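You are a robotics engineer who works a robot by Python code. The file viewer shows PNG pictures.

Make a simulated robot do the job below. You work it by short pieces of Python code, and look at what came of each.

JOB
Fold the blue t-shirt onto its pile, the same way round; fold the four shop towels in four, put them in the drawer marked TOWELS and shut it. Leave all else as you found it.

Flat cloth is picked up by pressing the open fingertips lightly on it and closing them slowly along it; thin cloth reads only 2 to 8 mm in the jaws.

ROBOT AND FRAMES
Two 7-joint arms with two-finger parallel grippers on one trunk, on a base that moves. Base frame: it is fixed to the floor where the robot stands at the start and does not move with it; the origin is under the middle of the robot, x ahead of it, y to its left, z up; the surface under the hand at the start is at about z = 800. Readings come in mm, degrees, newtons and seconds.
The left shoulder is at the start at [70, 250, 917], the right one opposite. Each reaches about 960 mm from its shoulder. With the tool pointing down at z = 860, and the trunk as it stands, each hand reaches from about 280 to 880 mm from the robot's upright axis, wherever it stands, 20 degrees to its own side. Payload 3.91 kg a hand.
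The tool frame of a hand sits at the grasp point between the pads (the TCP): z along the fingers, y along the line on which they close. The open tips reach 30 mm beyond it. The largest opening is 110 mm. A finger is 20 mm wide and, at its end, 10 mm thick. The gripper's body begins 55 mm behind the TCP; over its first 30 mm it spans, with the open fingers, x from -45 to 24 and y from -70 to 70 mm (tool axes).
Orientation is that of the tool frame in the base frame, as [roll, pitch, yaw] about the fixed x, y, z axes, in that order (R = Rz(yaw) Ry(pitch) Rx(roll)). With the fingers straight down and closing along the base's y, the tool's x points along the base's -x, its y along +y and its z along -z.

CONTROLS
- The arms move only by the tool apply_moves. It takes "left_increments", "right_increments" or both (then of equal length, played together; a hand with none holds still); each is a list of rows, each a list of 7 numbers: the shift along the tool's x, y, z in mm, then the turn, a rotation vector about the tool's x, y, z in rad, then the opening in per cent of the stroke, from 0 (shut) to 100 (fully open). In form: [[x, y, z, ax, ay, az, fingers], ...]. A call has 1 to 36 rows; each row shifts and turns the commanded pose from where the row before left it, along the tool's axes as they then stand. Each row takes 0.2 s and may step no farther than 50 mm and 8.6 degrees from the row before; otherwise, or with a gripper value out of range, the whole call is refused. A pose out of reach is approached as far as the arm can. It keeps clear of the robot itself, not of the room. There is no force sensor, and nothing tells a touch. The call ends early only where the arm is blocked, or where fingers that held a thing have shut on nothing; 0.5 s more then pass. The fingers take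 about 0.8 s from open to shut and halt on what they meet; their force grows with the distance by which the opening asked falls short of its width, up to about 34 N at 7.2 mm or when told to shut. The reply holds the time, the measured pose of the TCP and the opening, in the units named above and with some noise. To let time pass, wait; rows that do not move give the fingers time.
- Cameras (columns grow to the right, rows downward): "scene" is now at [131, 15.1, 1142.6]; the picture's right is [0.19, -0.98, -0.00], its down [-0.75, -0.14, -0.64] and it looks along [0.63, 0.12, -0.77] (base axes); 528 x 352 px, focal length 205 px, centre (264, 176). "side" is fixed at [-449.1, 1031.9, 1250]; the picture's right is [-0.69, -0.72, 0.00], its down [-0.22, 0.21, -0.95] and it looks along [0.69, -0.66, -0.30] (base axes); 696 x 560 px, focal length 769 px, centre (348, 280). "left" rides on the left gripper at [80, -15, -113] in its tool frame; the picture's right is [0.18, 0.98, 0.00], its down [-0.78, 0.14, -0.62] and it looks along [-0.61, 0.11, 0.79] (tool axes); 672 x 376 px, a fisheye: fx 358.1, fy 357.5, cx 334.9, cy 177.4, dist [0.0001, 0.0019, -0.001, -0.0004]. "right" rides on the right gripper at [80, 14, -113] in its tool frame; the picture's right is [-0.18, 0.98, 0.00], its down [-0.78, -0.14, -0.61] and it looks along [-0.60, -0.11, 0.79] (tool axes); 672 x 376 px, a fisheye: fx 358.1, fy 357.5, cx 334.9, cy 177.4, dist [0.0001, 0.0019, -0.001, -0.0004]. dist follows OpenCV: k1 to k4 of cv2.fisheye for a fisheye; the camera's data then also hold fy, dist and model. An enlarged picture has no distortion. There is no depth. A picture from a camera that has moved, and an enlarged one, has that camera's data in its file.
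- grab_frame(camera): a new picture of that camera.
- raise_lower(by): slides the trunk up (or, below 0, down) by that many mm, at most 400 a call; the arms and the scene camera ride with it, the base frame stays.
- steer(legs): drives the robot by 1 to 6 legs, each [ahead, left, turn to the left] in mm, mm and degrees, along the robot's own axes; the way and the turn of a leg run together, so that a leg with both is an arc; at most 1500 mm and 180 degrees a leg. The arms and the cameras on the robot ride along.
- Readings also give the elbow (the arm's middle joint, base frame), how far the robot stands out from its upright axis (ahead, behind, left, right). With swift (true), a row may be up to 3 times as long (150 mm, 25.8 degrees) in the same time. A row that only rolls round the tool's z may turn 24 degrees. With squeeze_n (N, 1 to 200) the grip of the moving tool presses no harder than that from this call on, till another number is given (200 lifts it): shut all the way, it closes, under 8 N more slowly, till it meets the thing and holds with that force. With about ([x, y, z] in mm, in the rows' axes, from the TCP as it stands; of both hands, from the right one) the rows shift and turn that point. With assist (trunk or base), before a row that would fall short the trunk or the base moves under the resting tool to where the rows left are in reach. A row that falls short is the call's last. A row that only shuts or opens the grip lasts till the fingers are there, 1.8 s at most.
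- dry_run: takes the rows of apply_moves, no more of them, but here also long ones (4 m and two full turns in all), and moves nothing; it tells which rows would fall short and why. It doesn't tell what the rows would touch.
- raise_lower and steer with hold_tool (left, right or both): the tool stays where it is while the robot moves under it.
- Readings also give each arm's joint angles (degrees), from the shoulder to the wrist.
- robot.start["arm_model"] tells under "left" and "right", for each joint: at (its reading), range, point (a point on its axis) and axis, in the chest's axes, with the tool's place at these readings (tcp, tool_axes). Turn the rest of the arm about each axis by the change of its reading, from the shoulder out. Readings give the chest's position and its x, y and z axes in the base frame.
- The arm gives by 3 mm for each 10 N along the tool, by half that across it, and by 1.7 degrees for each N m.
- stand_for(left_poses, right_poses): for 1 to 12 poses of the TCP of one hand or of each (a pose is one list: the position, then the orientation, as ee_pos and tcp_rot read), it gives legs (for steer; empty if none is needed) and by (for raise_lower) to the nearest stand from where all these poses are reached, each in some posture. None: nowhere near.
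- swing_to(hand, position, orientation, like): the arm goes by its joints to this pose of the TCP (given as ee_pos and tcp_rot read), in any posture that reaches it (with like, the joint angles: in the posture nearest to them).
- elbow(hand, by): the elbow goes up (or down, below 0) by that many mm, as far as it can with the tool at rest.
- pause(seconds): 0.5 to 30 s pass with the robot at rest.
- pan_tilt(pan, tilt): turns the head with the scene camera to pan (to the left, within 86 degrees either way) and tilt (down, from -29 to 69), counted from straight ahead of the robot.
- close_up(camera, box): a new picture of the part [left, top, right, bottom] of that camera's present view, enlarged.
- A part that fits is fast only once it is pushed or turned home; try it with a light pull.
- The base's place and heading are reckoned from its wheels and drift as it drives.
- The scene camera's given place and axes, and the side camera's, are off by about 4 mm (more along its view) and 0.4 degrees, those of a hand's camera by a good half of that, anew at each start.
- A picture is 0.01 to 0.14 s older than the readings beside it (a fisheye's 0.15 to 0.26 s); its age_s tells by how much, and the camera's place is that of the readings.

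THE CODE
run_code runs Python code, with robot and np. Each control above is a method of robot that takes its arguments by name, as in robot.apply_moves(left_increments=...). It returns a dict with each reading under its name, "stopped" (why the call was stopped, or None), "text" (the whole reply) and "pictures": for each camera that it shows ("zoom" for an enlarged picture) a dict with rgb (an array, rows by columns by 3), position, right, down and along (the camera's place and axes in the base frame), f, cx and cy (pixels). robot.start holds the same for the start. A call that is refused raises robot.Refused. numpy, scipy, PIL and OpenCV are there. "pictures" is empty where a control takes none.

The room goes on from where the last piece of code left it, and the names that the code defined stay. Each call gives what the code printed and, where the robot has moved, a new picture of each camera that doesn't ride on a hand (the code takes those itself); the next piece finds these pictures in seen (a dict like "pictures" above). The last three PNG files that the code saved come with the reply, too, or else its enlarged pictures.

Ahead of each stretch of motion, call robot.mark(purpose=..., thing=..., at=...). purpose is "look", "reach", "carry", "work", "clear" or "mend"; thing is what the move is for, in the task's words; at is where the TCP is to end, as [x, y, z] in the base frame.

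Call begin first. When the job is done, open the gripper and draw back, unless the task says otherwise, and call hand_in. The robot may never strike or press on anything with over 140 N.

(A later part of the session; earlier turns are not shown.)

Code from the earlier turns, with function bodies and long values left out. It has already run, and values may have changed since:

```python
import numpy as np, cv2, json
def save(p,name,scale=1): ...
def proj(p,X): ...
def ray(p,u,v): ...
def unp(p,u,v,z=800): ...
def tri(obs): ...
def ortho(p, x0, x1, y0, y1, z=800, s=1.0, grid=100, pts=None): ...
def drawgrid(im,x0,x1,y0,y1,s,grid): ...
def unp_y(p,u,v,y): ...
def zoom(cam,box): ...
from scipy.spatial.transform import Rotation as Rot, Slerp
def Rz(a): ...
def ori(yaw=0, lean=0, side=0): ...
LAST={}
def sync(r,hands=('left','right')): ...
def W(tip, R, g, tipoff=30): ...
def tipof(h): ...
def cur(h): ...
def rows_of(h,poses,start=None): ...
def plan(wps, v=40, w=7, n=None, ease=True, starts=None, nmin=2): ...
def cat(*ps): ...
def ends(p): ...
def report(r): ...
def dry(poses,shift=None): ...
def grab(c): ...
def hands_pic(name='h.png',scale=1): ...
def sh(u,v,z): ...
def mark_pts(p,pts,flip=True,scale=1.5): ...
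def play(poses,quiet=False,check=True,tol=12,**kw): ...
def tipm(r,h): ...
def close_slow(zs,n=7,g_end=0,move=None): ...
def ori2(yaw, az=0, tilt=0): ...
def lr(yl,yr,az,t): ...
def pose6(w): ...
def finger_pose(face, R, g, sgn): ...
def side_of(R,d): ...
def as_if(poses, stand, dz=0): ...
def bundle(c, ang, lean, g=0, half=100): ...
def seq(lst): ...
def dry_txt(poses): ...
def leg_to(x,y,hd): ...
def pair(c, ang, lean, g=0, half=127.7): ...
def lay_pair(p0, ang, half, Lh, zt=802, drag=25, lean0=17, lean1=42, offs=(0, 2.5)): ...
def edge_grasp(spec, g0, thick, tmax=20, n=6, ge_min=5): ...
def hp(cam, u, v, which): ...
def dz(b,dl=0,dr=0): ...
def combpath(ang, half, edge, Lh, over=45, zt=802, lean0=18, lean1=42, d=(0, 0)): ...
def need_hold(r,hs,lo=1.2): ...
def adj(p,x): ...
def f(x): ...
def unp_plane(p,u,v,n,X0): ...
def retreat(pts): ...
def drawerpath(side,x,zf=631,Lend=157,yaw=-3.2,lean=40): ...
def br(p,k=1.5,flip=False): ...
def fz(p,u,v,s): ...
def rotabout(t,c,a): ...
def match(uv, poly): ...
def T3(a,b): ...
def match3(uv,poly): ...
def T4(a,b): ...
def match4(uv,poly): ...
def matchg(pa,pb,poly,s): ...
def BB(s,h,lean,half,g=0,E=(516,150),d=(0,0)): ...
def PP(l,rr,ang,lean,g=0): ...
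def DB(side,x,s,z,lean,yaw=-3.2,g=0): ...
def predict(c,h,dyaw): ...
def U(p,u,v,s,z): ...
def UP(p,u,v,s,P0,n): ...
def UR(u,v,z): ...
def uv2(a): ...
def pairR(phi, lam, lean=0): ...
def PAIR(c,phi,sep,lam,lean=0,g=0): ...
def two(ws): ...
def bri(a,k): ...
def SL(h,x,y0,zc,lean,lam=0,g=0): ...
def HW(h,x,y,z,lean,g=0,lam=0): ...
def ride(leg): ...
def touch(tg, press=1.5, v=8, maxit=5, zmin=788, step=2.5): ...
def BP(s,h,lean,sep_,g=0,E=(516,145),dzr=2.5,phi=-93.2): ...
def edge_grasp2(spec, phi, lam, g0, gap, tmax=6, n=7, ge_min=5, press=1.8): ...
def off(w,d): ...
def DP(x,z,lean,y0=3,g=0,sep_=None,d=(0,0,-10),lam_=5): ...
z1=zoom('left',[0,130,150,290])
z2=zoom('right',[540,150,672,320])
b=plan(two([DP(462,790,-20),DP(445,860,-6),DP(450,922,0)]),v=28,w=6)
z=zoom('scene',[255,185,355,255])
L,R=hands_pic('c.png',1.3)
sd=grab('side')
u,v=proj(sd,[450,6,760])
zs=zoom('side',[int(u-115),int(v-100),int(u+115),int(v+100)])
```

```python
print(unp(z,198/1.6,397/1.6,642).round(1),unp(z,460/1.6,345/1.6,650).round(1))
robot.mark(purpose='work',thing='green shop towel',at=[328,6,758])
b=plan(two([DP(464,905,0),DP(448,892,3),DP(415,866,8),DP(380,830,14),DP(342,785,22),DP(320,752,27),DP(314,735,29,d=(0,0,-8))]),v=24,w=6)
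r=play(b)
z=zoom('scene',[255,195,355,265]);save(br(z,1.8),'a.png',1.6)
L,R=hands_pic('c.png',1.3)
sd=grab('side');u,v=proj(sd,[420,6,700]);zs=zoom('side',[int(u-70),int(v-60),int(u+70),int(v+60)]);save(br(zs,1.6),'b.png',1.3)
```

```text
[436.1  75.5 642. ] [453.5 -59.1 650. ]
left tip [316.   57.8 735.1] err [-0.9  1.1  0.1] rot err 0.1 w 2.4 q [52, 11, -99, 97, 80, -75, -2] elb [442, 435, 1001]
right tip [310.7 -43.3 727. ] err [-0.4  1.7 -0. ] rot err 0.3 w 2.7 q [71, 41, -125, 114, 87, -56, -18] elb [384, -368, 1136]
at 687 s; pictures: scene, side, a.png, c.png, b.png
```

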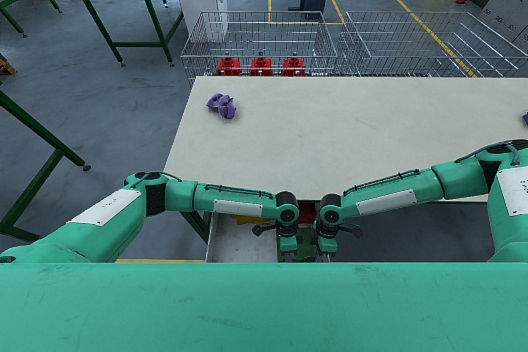

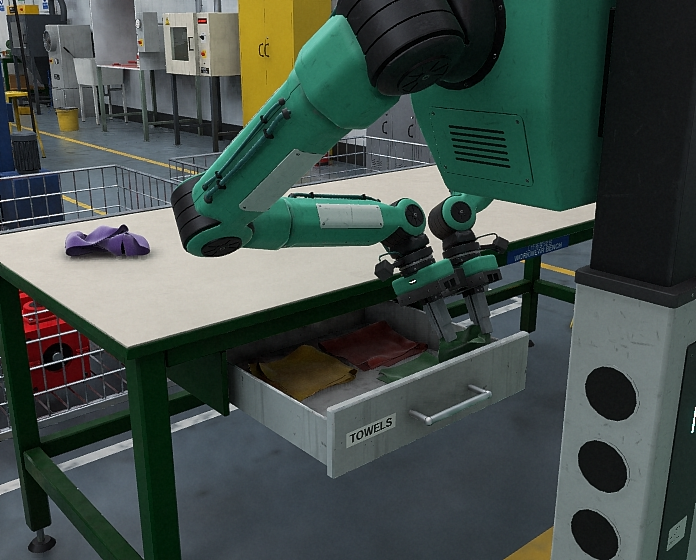

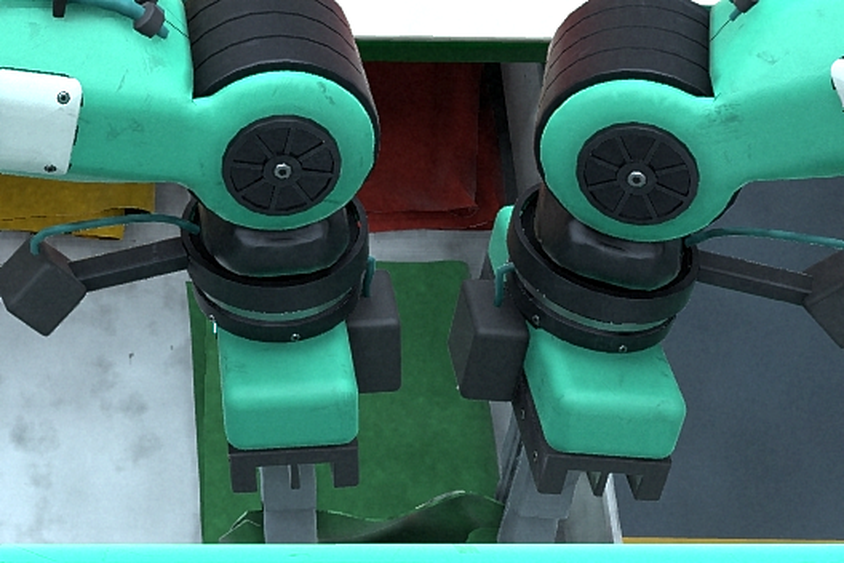

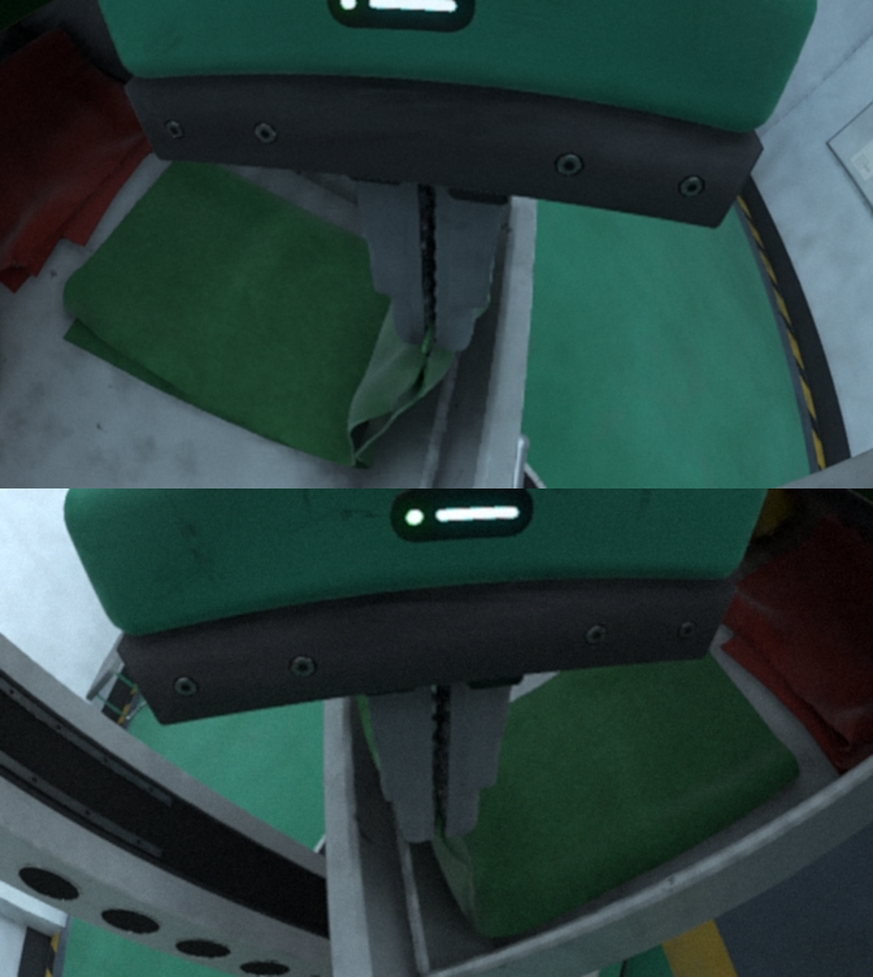

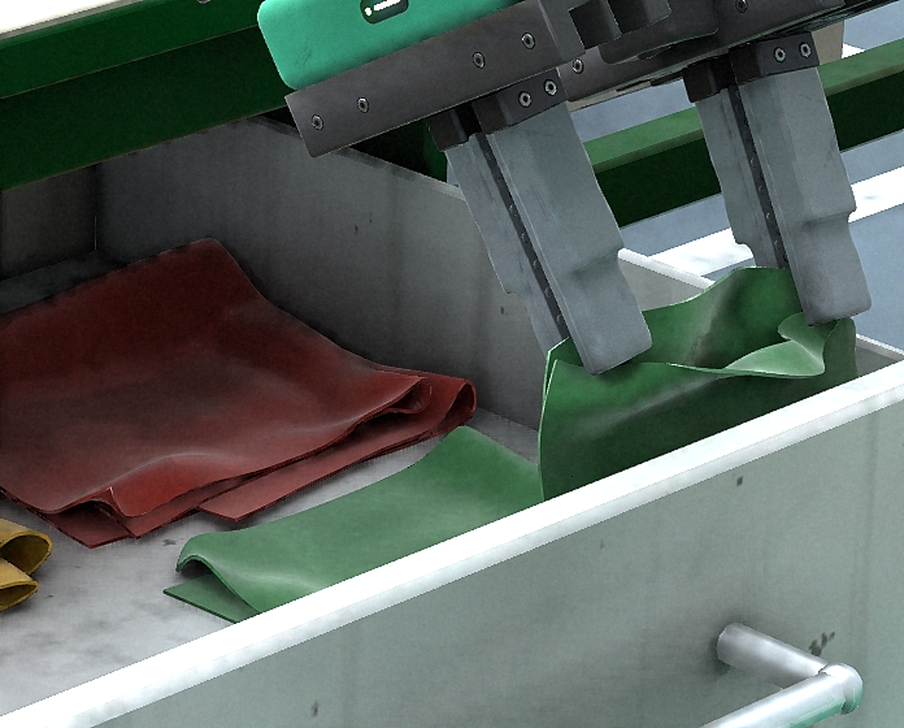

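```python
print(U(L,64,338,1.3,625),U(R,798,772-488.8,1.3,638),U(L,352,465,1.3,630))
b=plan(two([DP(345,722,21,d=(-3,0,-6)),DP(382,704,10,d=(-6,0,-3)),DP(410,682,0,d=(-9,0,0)),DP(428,660,-8,d=(-11,0,2))]),v=18,w=5)
r=play(b)
zl=zoom('left',[150,0,520,260]);zr=zoom('right',[150,0,520,260])
save(np.hstack([br(zl,1.8,True),br(zr,1.8,True)]),'c.png',1.1)
sd=grab('side');u,v=proj(sd,[420,6,700]);zs=zoom('side',[int(u-70),int(v-60),int(u+70),int(v+60)]);save(br(zs,1.6),'b.png',1.3)
```

```text
[466.1  84.3 625. ] [459.4 -61.7 638. ] [303.9  87.2 630. ]
left tip [430.3  51.7 660.3] err [-0.4  1.3  0.3] rot err 0.1 w 2.4 q [54, 8, -109, 93, 41, -68, 10] elb [448, 417, 1007]
right tip [413.5 -49.9 662.4] err [-0.6  1.5  0.4] rot err 0.3 w 2.7 q [63, 41, -124, 113, 34, -52, 9] elb [367, -367, 1098]
at 689 s; pictures: scene, side, c.png, b.png
```

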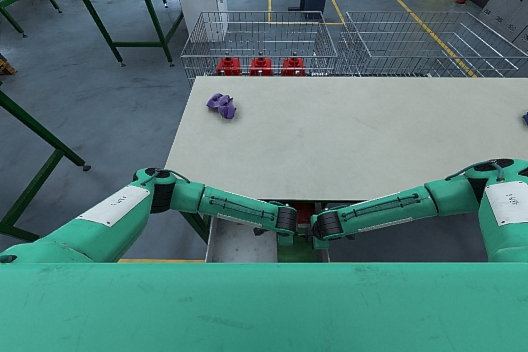

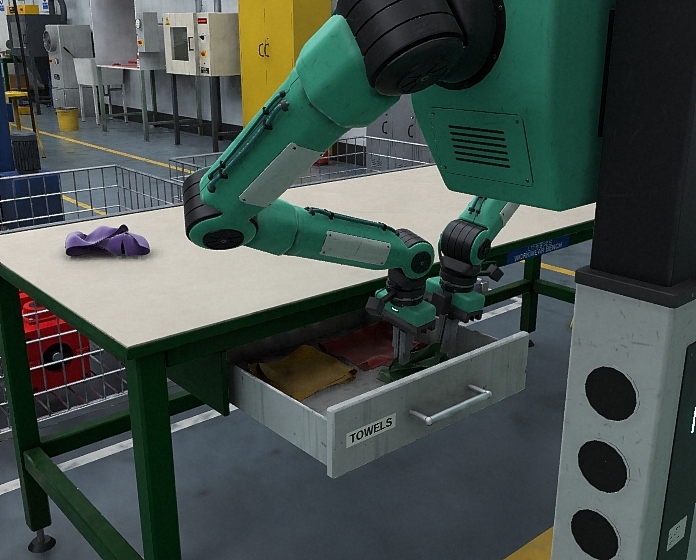

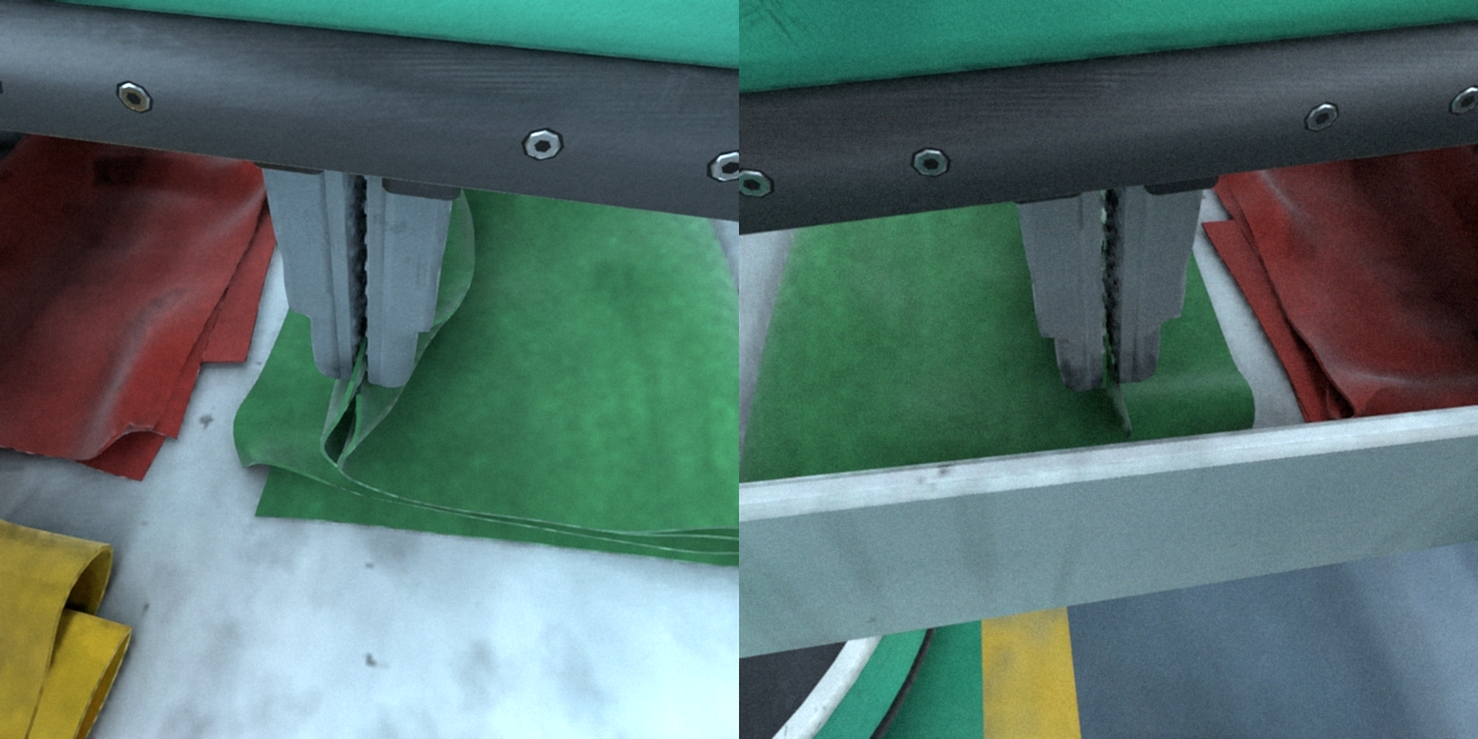

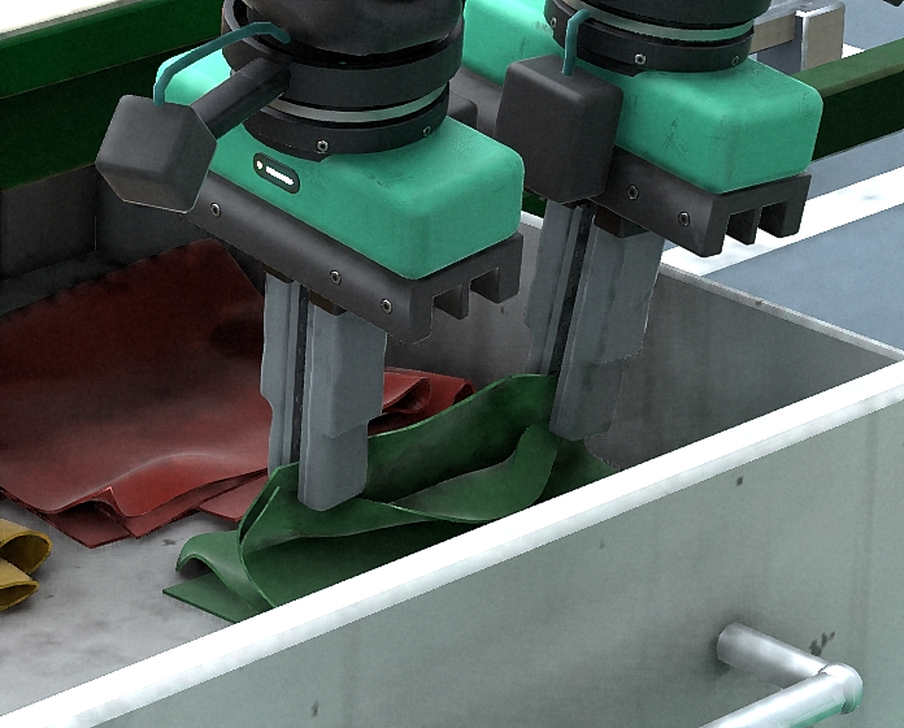

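```python
L,R=hands_pic('c.png',1.4)
print('J',U(zl,345,475,1.1,640),'end',U(zl,256,516,1.1,625))
```

```text
J [436.7  77.3 640. ] end [464.2  84.6 625. ]
at 689 s; pictures: c.png
```

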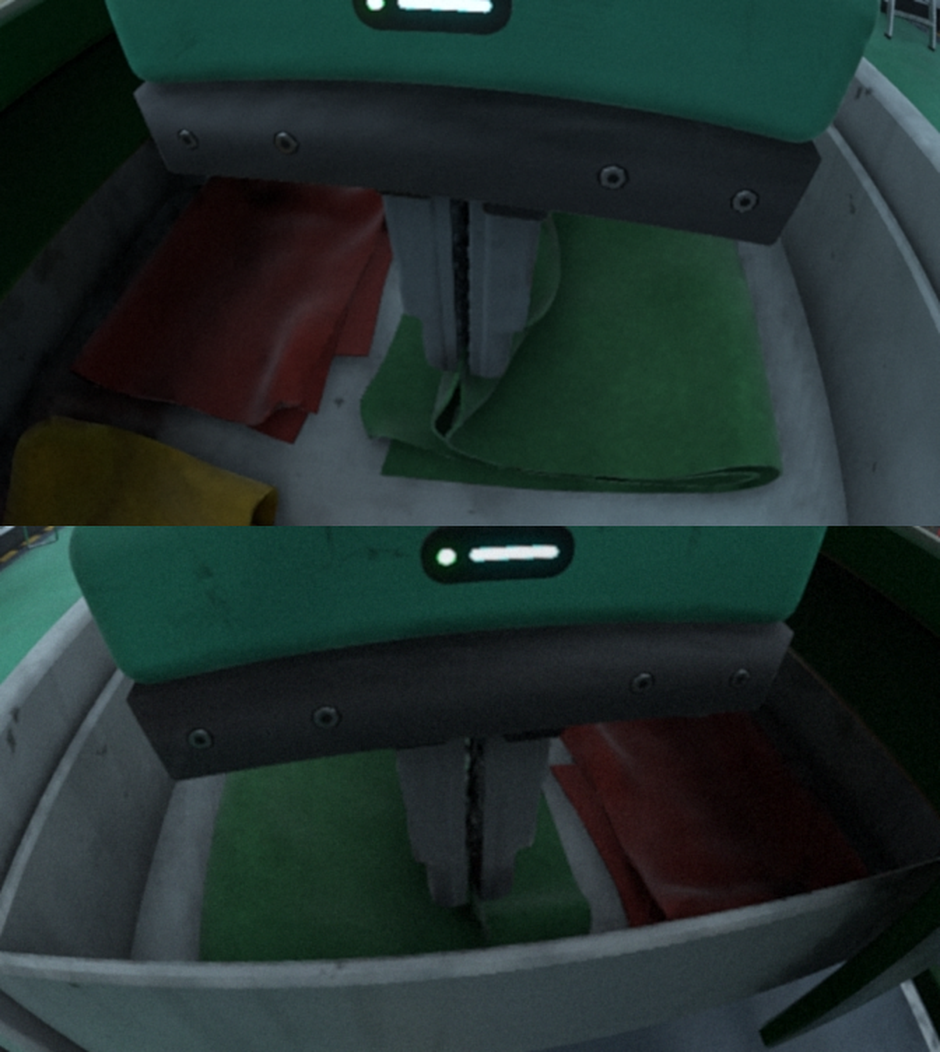

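```python
print('fold L',U(L,780,470,1.4,636),U(L,740,245,1.4,638),'fold R',U(R,201,955-526.4,1.4,642))
```

```text
fold L [323.9  84.7 636. ] [316.1 -24.6 638. ] fold R [317.5 -56.7 642. ]
at 689 s; pictures: none, as the robot has not moved
```

```python
D=(-11,0,3)
play(plan(two([DP(448,649,-13,d=D)]),v=10,w=4),quiet=True)
robot.mark(purpose='clear',thing='green shop towel',at=[440,10,830])
o=plan(two([DP(450,649,-14,g=14,d=D)]),n=2,ease=False)
b=plan(two([DP(468,650,-21,g=16,d=(-7,0,3)),DP(466,690,-22,g=20,d=(-5,0,3)),DP(450,800,-14,10,g=28,sep_=135,d=(0,0,0))]),v=22,w=5,starts=ends(o))
play(cat(o,b))
zl=zoom('left',[150,0,520,260]);zr=zoom('right',[150,0,520,260])
save(np.hstack([br(zl,1.8,True),br(zr,1.8,True)]),'c.png',1.1)
sd=grab('side');u,v=proj(sd,[420,6,670]);zs=zoom('side',[int(u-70),int(v-60),int(u+70),int(v+60)]);save(br(zs,1.6),'b.png',1.3)
```

```text
left tip [452.9  74.  800.4] err [-0.9  1.5  0.4] rot err 0.2 w 27.3 q [64, 14, -103, 112, 44, -81, 15] elb [484, 454, 1071]
right tip [445.4 -60.9 800.5] err [-0.8  1.2  0.5] rot err 0.2 w 28.9 q [77, 49, -121, 129, 39, -62, 7] elb [355, -409, 1176]
at 693 s; pictures: scene, side, c.png, b.png
```

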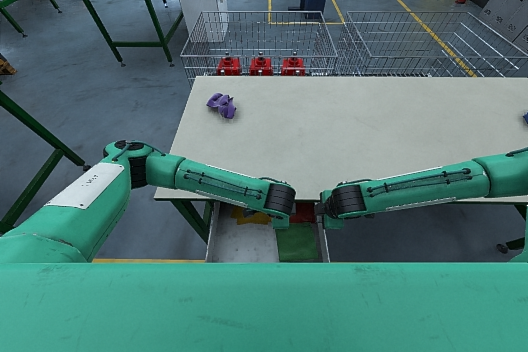

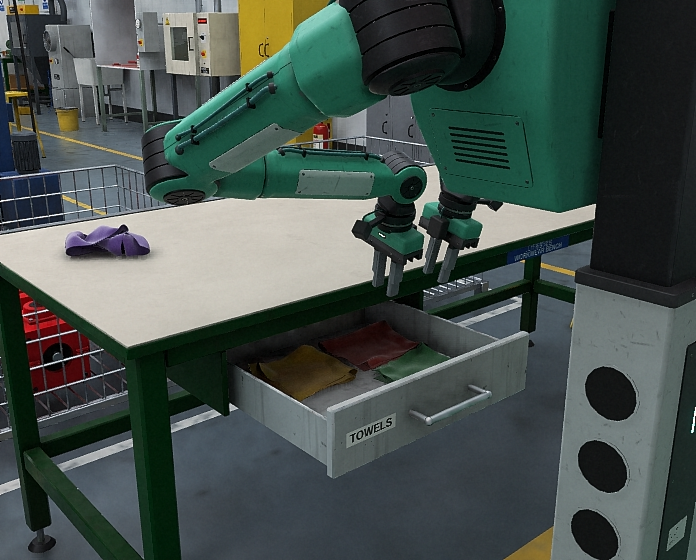

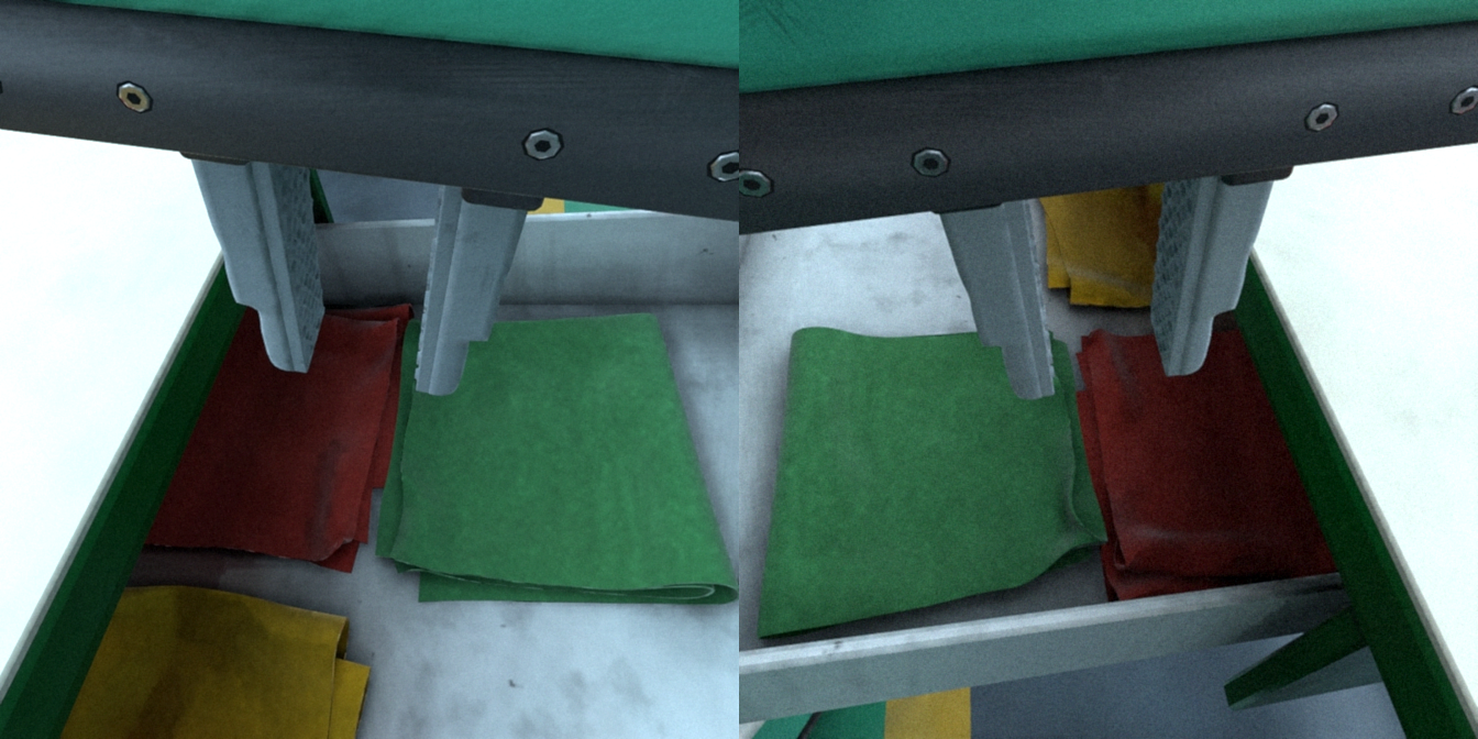

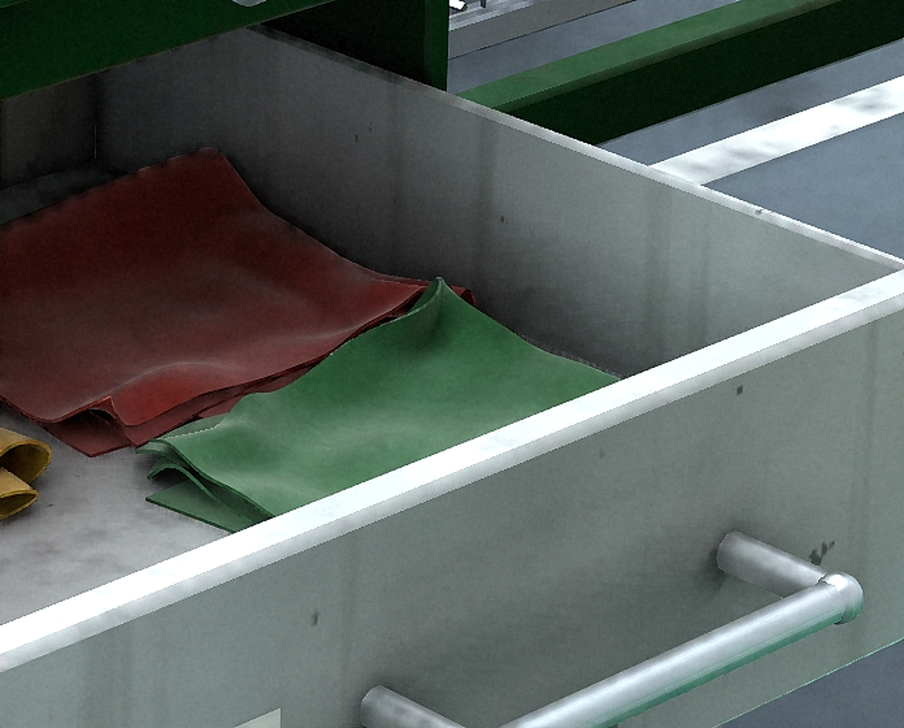

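```python
robot.mark(purpose='reach',thing='purple shop towel',at=[860,275,870])
a=plan({'left':[HW('left',490,120,880,-18,28),HW('left',680,220,885,-34,30),HW('left',880,275,852,-48,30)],
        'right':[HW('right',450,-62,850,-10,32,4),HW('right',480,-60,885,-5,38,3),HW('right',510,-55,900,0,41,2)]},v=42,w=7)
r=play(a)
zp=zoom('scene',[196,85,248,125]);save(br(zp,1.5),'a.png',1.8)
L=grab('left');u,v=proj(L,[980,300,825]);print(u,v)
zl=zoom('left',[int(u-110),int(max(v-90,0)),int(u+110),int(v+90)]);save(br(zl,1.5,True),'c.png',1.4)
R=grab('right');u,v=proj(R,[980,300,825]);print(u,v)
```

```text
left tip [879.6 275.5 852.4] err [-0.4  0.7  0.4] rot err 0.3 w 30.2 q [74, 27, -101, 74, 29, -45, -11] elb [486, 544, 1143]
right tip [509.3 -53.2 901. ] err [-0.7  1.8  1. ] rot err 0.1 w 40.2 q [92, 45, -113, 120, 80, -69, -13] elb [386, -389, 1248]
410.8516207961711 31.971815552307675
121.21514594103442 332.86226323024823
at 697 s; pictures: scene, side, a.png, c.png
```

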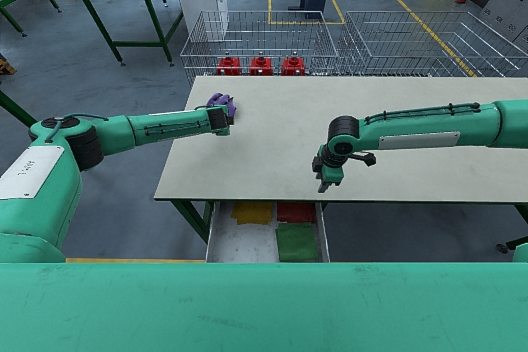

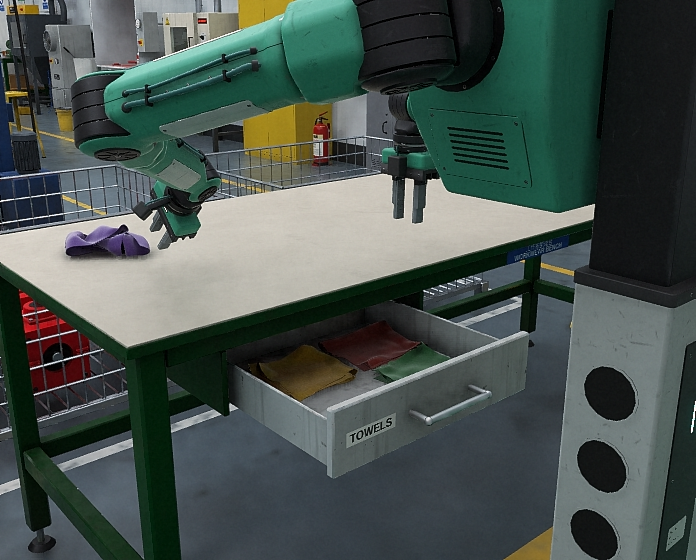

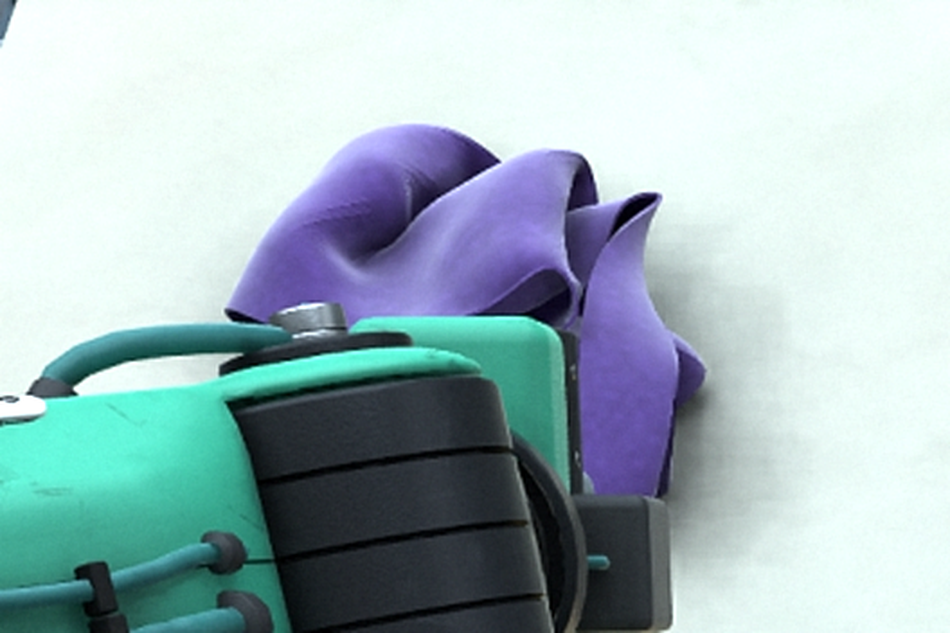

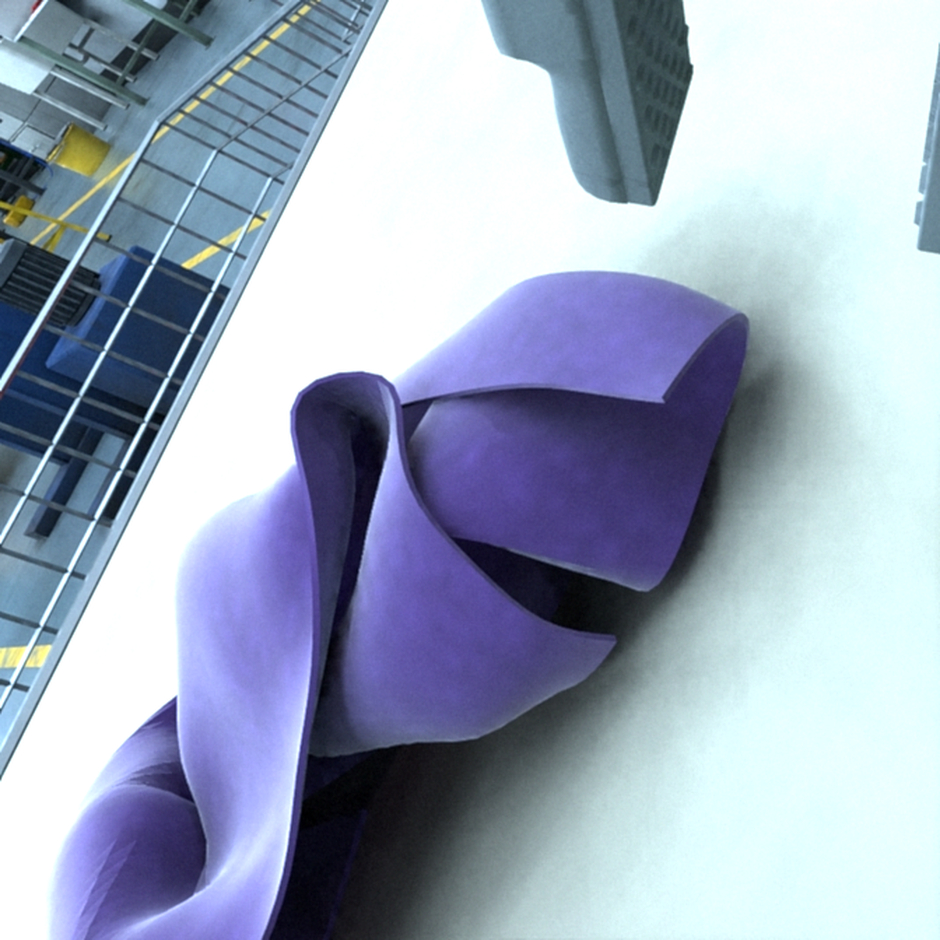

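```python
zr=zoom('right',[96,312,146,356]);save(br(zr,1.6,True),'a.png',1.2)
sd=grab('side');u,v=proj(sd,[960,290,825]);zs=zoom('side',[int(u-50),int(v-40),int(u+50),int(v+40)]);save(br(zs,1.5),'b.png',1.3)
print('P1',tri([fz(zl,664,401,1.4),(zp,558/1.8,503/1.8)]))
print('apex',tri([fz(zl,745,318,1.4),(zp,646/1.8,533/1.8)]))
print('P3',tri([fz(zl,650,590,1.4),(zp,511/1.8,515/1.8)]),U(zl,650,590,1.4,803))
print('P2',tri([fz(zl,616,638,1.4),(zp,485/1.8,498/1.8)]))
```

```text
P1 (array([951.45754027, 277.21138056, 816.70270712]), [2.004306071203127, 2.0043060712032905])
apex (array([956.28767526, 253.18143107, 799.79765791]), [1.6584364968590457, 1.6584364968590453])
P3 (array([979.677498  , 297.47037293, 790.9901048 ]), [3.5470375615325525, 3.5470375615325267]) [967.9 302.6 803. ]
P2 (array([985.33382598, 305.5706875 , 792.77592481]), [3.294552928090517, 3.294552928090215])
at 697 s; pictures: a.png, b.png
```

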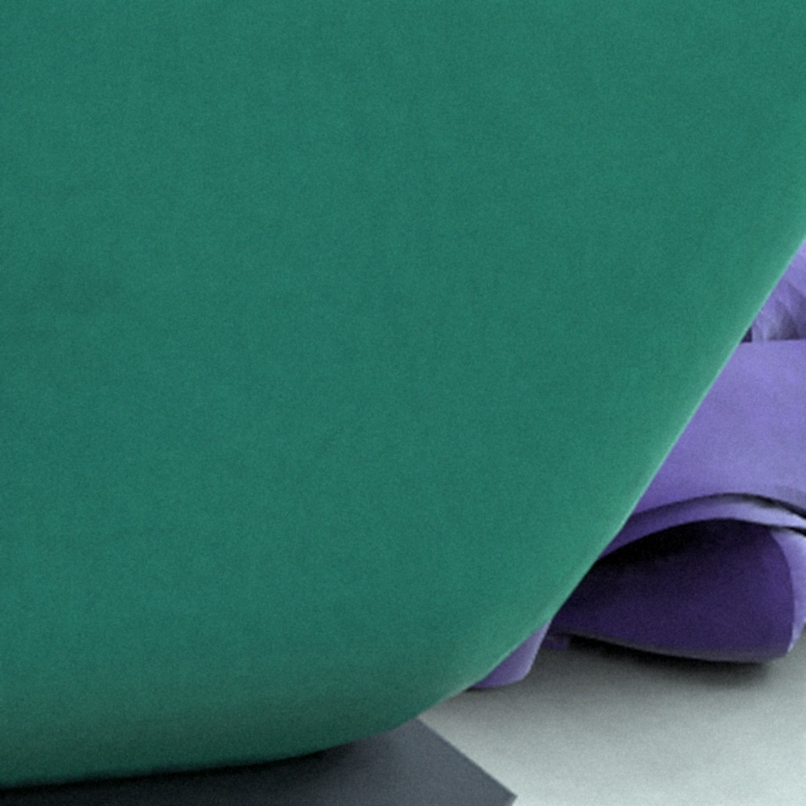

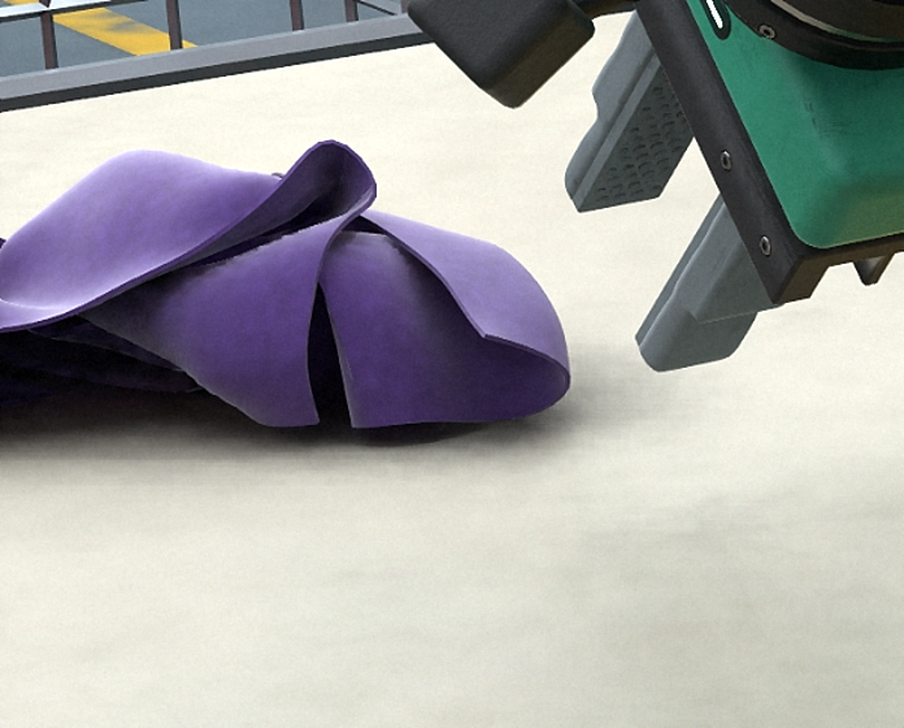

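```python
Rg=pairR(-93.2,0,-52)[0];sg=side_of(Rg,[0,0,-1]);zl0=zl
w=finger_pose([918,271,816],Rg,30,sg)
play(plan({'left':[w]},v=16))
zl=zoom('left',[270,20,470,200]);save(br(zl,1.5,True),'c.png',1.4)
sd=grab('side');u,v=proj(sd,[950,285,825]);zs=zoom('side',[int(u-50),int(v-40),int(u+50),int(v+40)]);save(br(zs,1.5),'b.png',1.3)
```

```text
left tip [926.7 270.4 828. ] err [-0.5 -0.   0.1] rot err 0.4 w 30.2 q [71, 21, -100, 59, 24, -37, -10] elb [493, 502, 1117]
right tip [509.3 -53.2 901. ] err [-0.7  1.8  1. ] rot err 0.1 w 40.2 q [92, 45, -113, 120, 80, -69, -13] elb [386, -389, 1248]
at 699 s; pictures: scene, side, c.png, b.png
```

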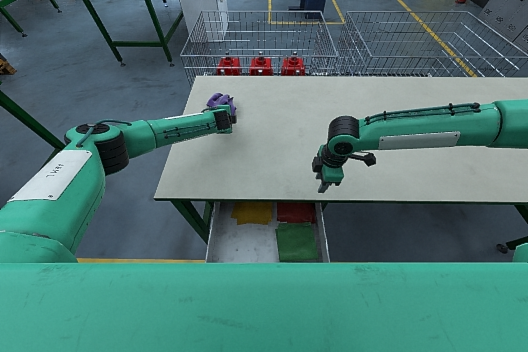

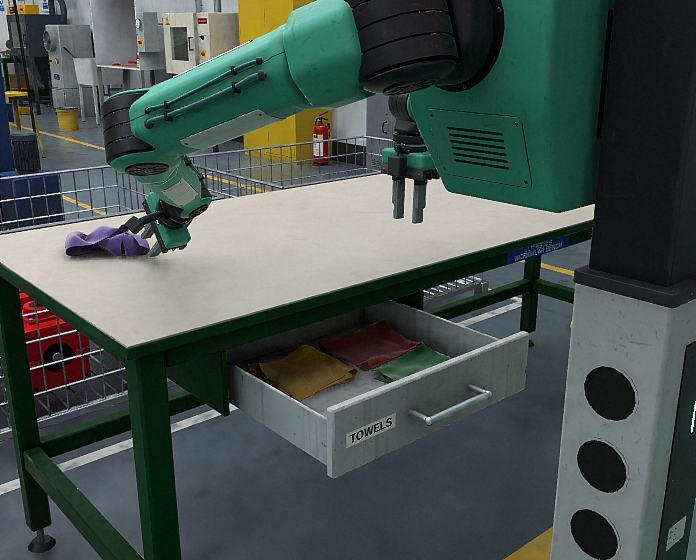

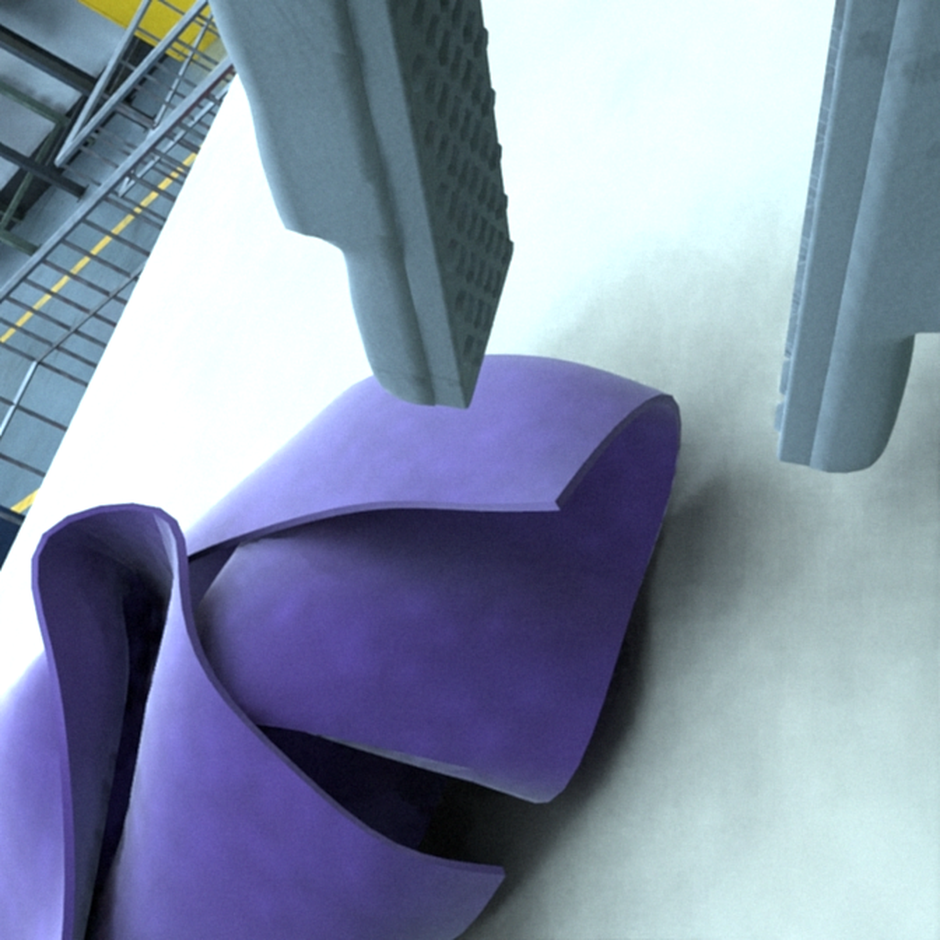

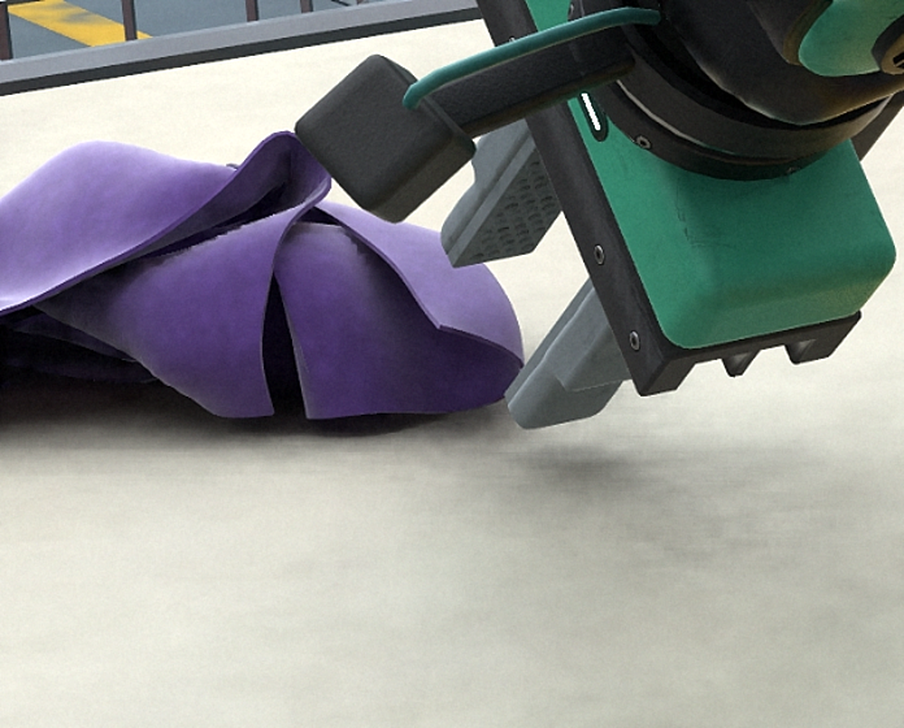

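```python
pm=np.array(LAST['left_ee_pos']);Rm=Rot.from_euler('xyz',LAST['left_tcp_rot'],degrees=True)
cu=pm+Rm.apply([10,-sg*15,30]);cl_=pm+Rm.apply([10,sg*15,30])
print(cu.round(1),cl_.round(1),proj(zs,cu)*1.3,proj(zs,cl_)*1.3)
print('hand cam check',(np.array([672,672])-proj(zl,cu))*1.4,(np.array([672,672])-proj(zl,cl_))*1.4)
o_=(proj(zs,cu)*1.3-np.array([454,268])+proj(zs,cl_)*1.3-np.array([505,396]))/2;print(o_)
for nm,(a,b) in dict(P1=((556,508),(438,328)),apex=((678,410),(523,368)),P3=((548,800),(308,418))).items():
    print(nm,tri([fz(zl,*a,1.4),(zs,(b[0]+o_[0])/1.3,(b[1]+o_[1])/1.3)]))
print(tri([fz(zl,556,508,1.4),fz(zl0,664,401,1.4)]))
```

```text
[936.5 279.8 839.8] [918.1 281.  816.2] [502.84391246 309.2446685 ] [547.97490705 427.14219073]
hand cam check [480.91935288 419.54875757] [766.55555374 466.70294985]
[45.90940976 36.19342962]
P1 (array([939.08047917, 283.97848623, 827.3937007 ]), [0.16882983832941248, 0.16882983832938517])
apex (array([938.28043068, 264.79786558, 814.04736444]), [0.6555154637262673, 0.6555154637261774])
P3 (array([968.67470691, 302.37293604, 803.45228612]), [0.32470225796639857, 0.32470225796685964])
(array([936.45560052, 285.21509632, 828.79968387]), [0.11708548080517851, 0.1170854808051517])
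at 699 s; pictures: none, as the robot has not moved
```

```python
robot.mark(purpose='reach',thing='purple shop towel',at=[930,276,832])
F=[952,276,813]
a=plan({'left':[finger_pose([932,277,813],Rg,30,sg),finger_pose(F,Rg,30,sg)]},v=12)
r=play(a)
zl=zoom('left',[270,40,430,190])
c={'left':[(lambda w,g:(w[0],w[1],g))(finger_pose(F,Rg,max(g,3),sg),g) for g in (23,16,9,3,0,0)]}
r=play(c)
zl2=zoom('left',[270,40,430,190]);save(np.hstack([br(zl,1.5,True),br(zl2,1.5,True)]),'c.png',1.1)
```

```text
left tip [961.5 275.3 824.7] err [ 0.3 -0.  -0.1] rot err 0.4 w 29.4 q [71, 16, -102, 47, 31, -30, -16] elb [501, 469, 1119]
right tip [509.2 -53.3 901. ] err [-0.8  1.7  1. ] rot err 0.1 w 40.2 q [92, 45, -113, 120, 80, -69, -13] elb [386, -389, 1249]
left tip [952.2 276.7 814.8] err [-0.6  0.7  0.7] rot err 0.2 w 1.6 q [70, 17, -102, 49, 29, -32, -14] elb [498, 474, 1113]
right tip [509.3 -53.4 901. ] err [-0.7  1.6  1. ] rot err 0.1 w 40.2 q [92, 45, -113, 120, 80, -69, -13] elb [386, -389, 1249]
at 702 s; pictures: scene, side, c.png
```

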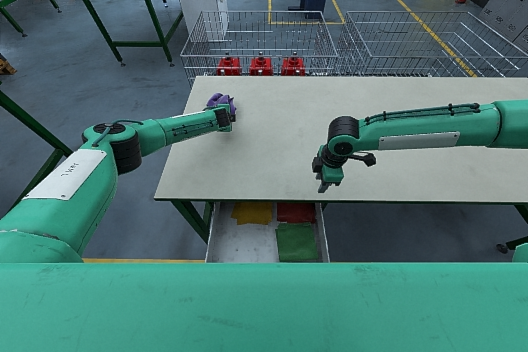

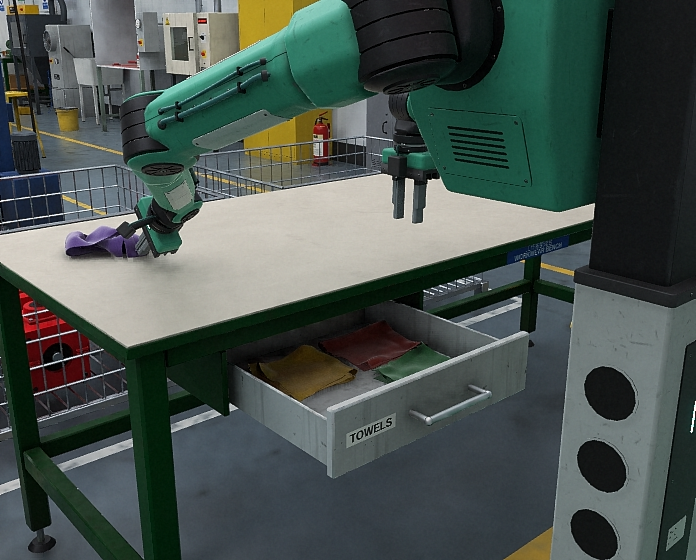

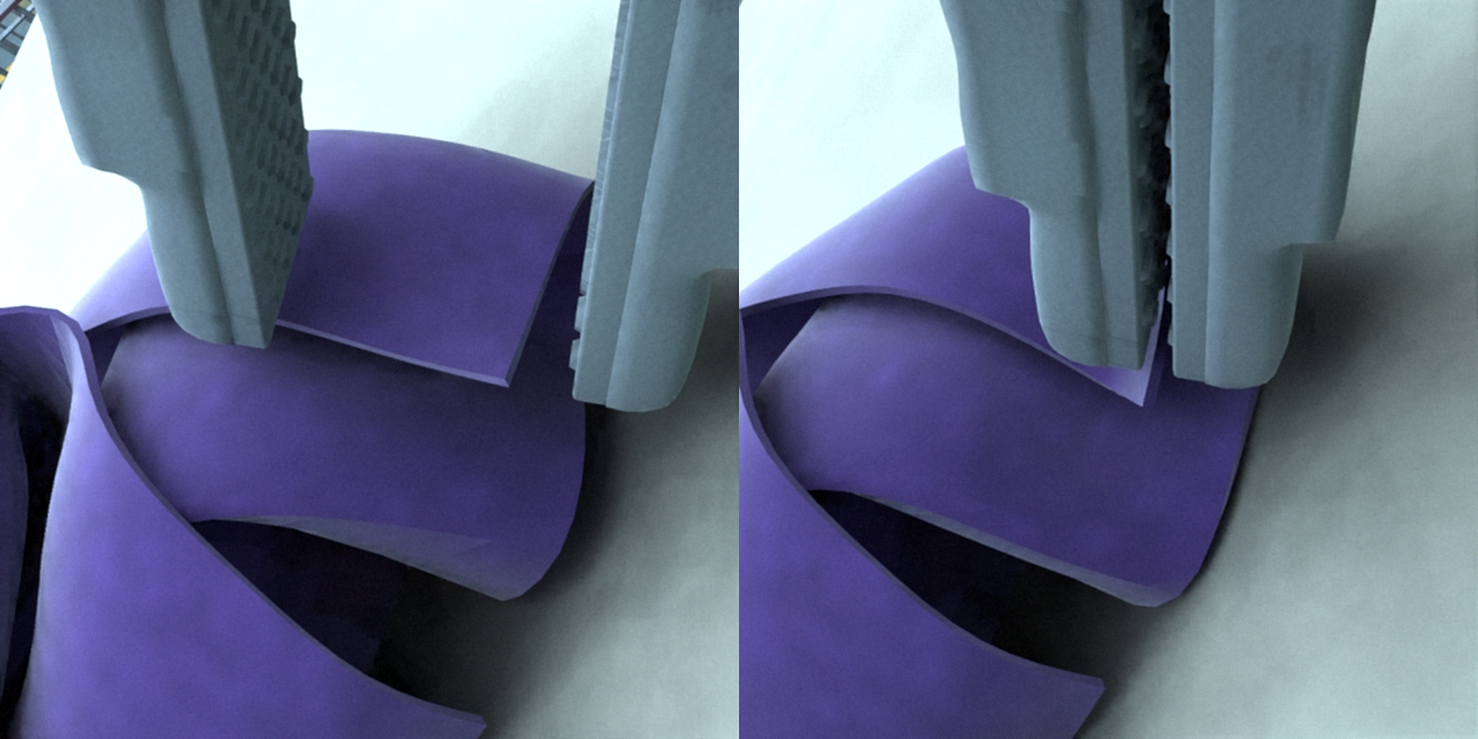

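```python
z1=zoom('left',[305,85,375,150]);save(br(z1,1.8,True),'a.png',1.3)
sd=grab('side');u,v=proj(sd,[955,285,820]);zs=zoom('side',[int(u-40),int(v-32),int(u+40),int(v+32)]);save(br(zs,1.5),'b.png',1.3)
```

```text
at 702 s; pictures: a.png, b.png
```

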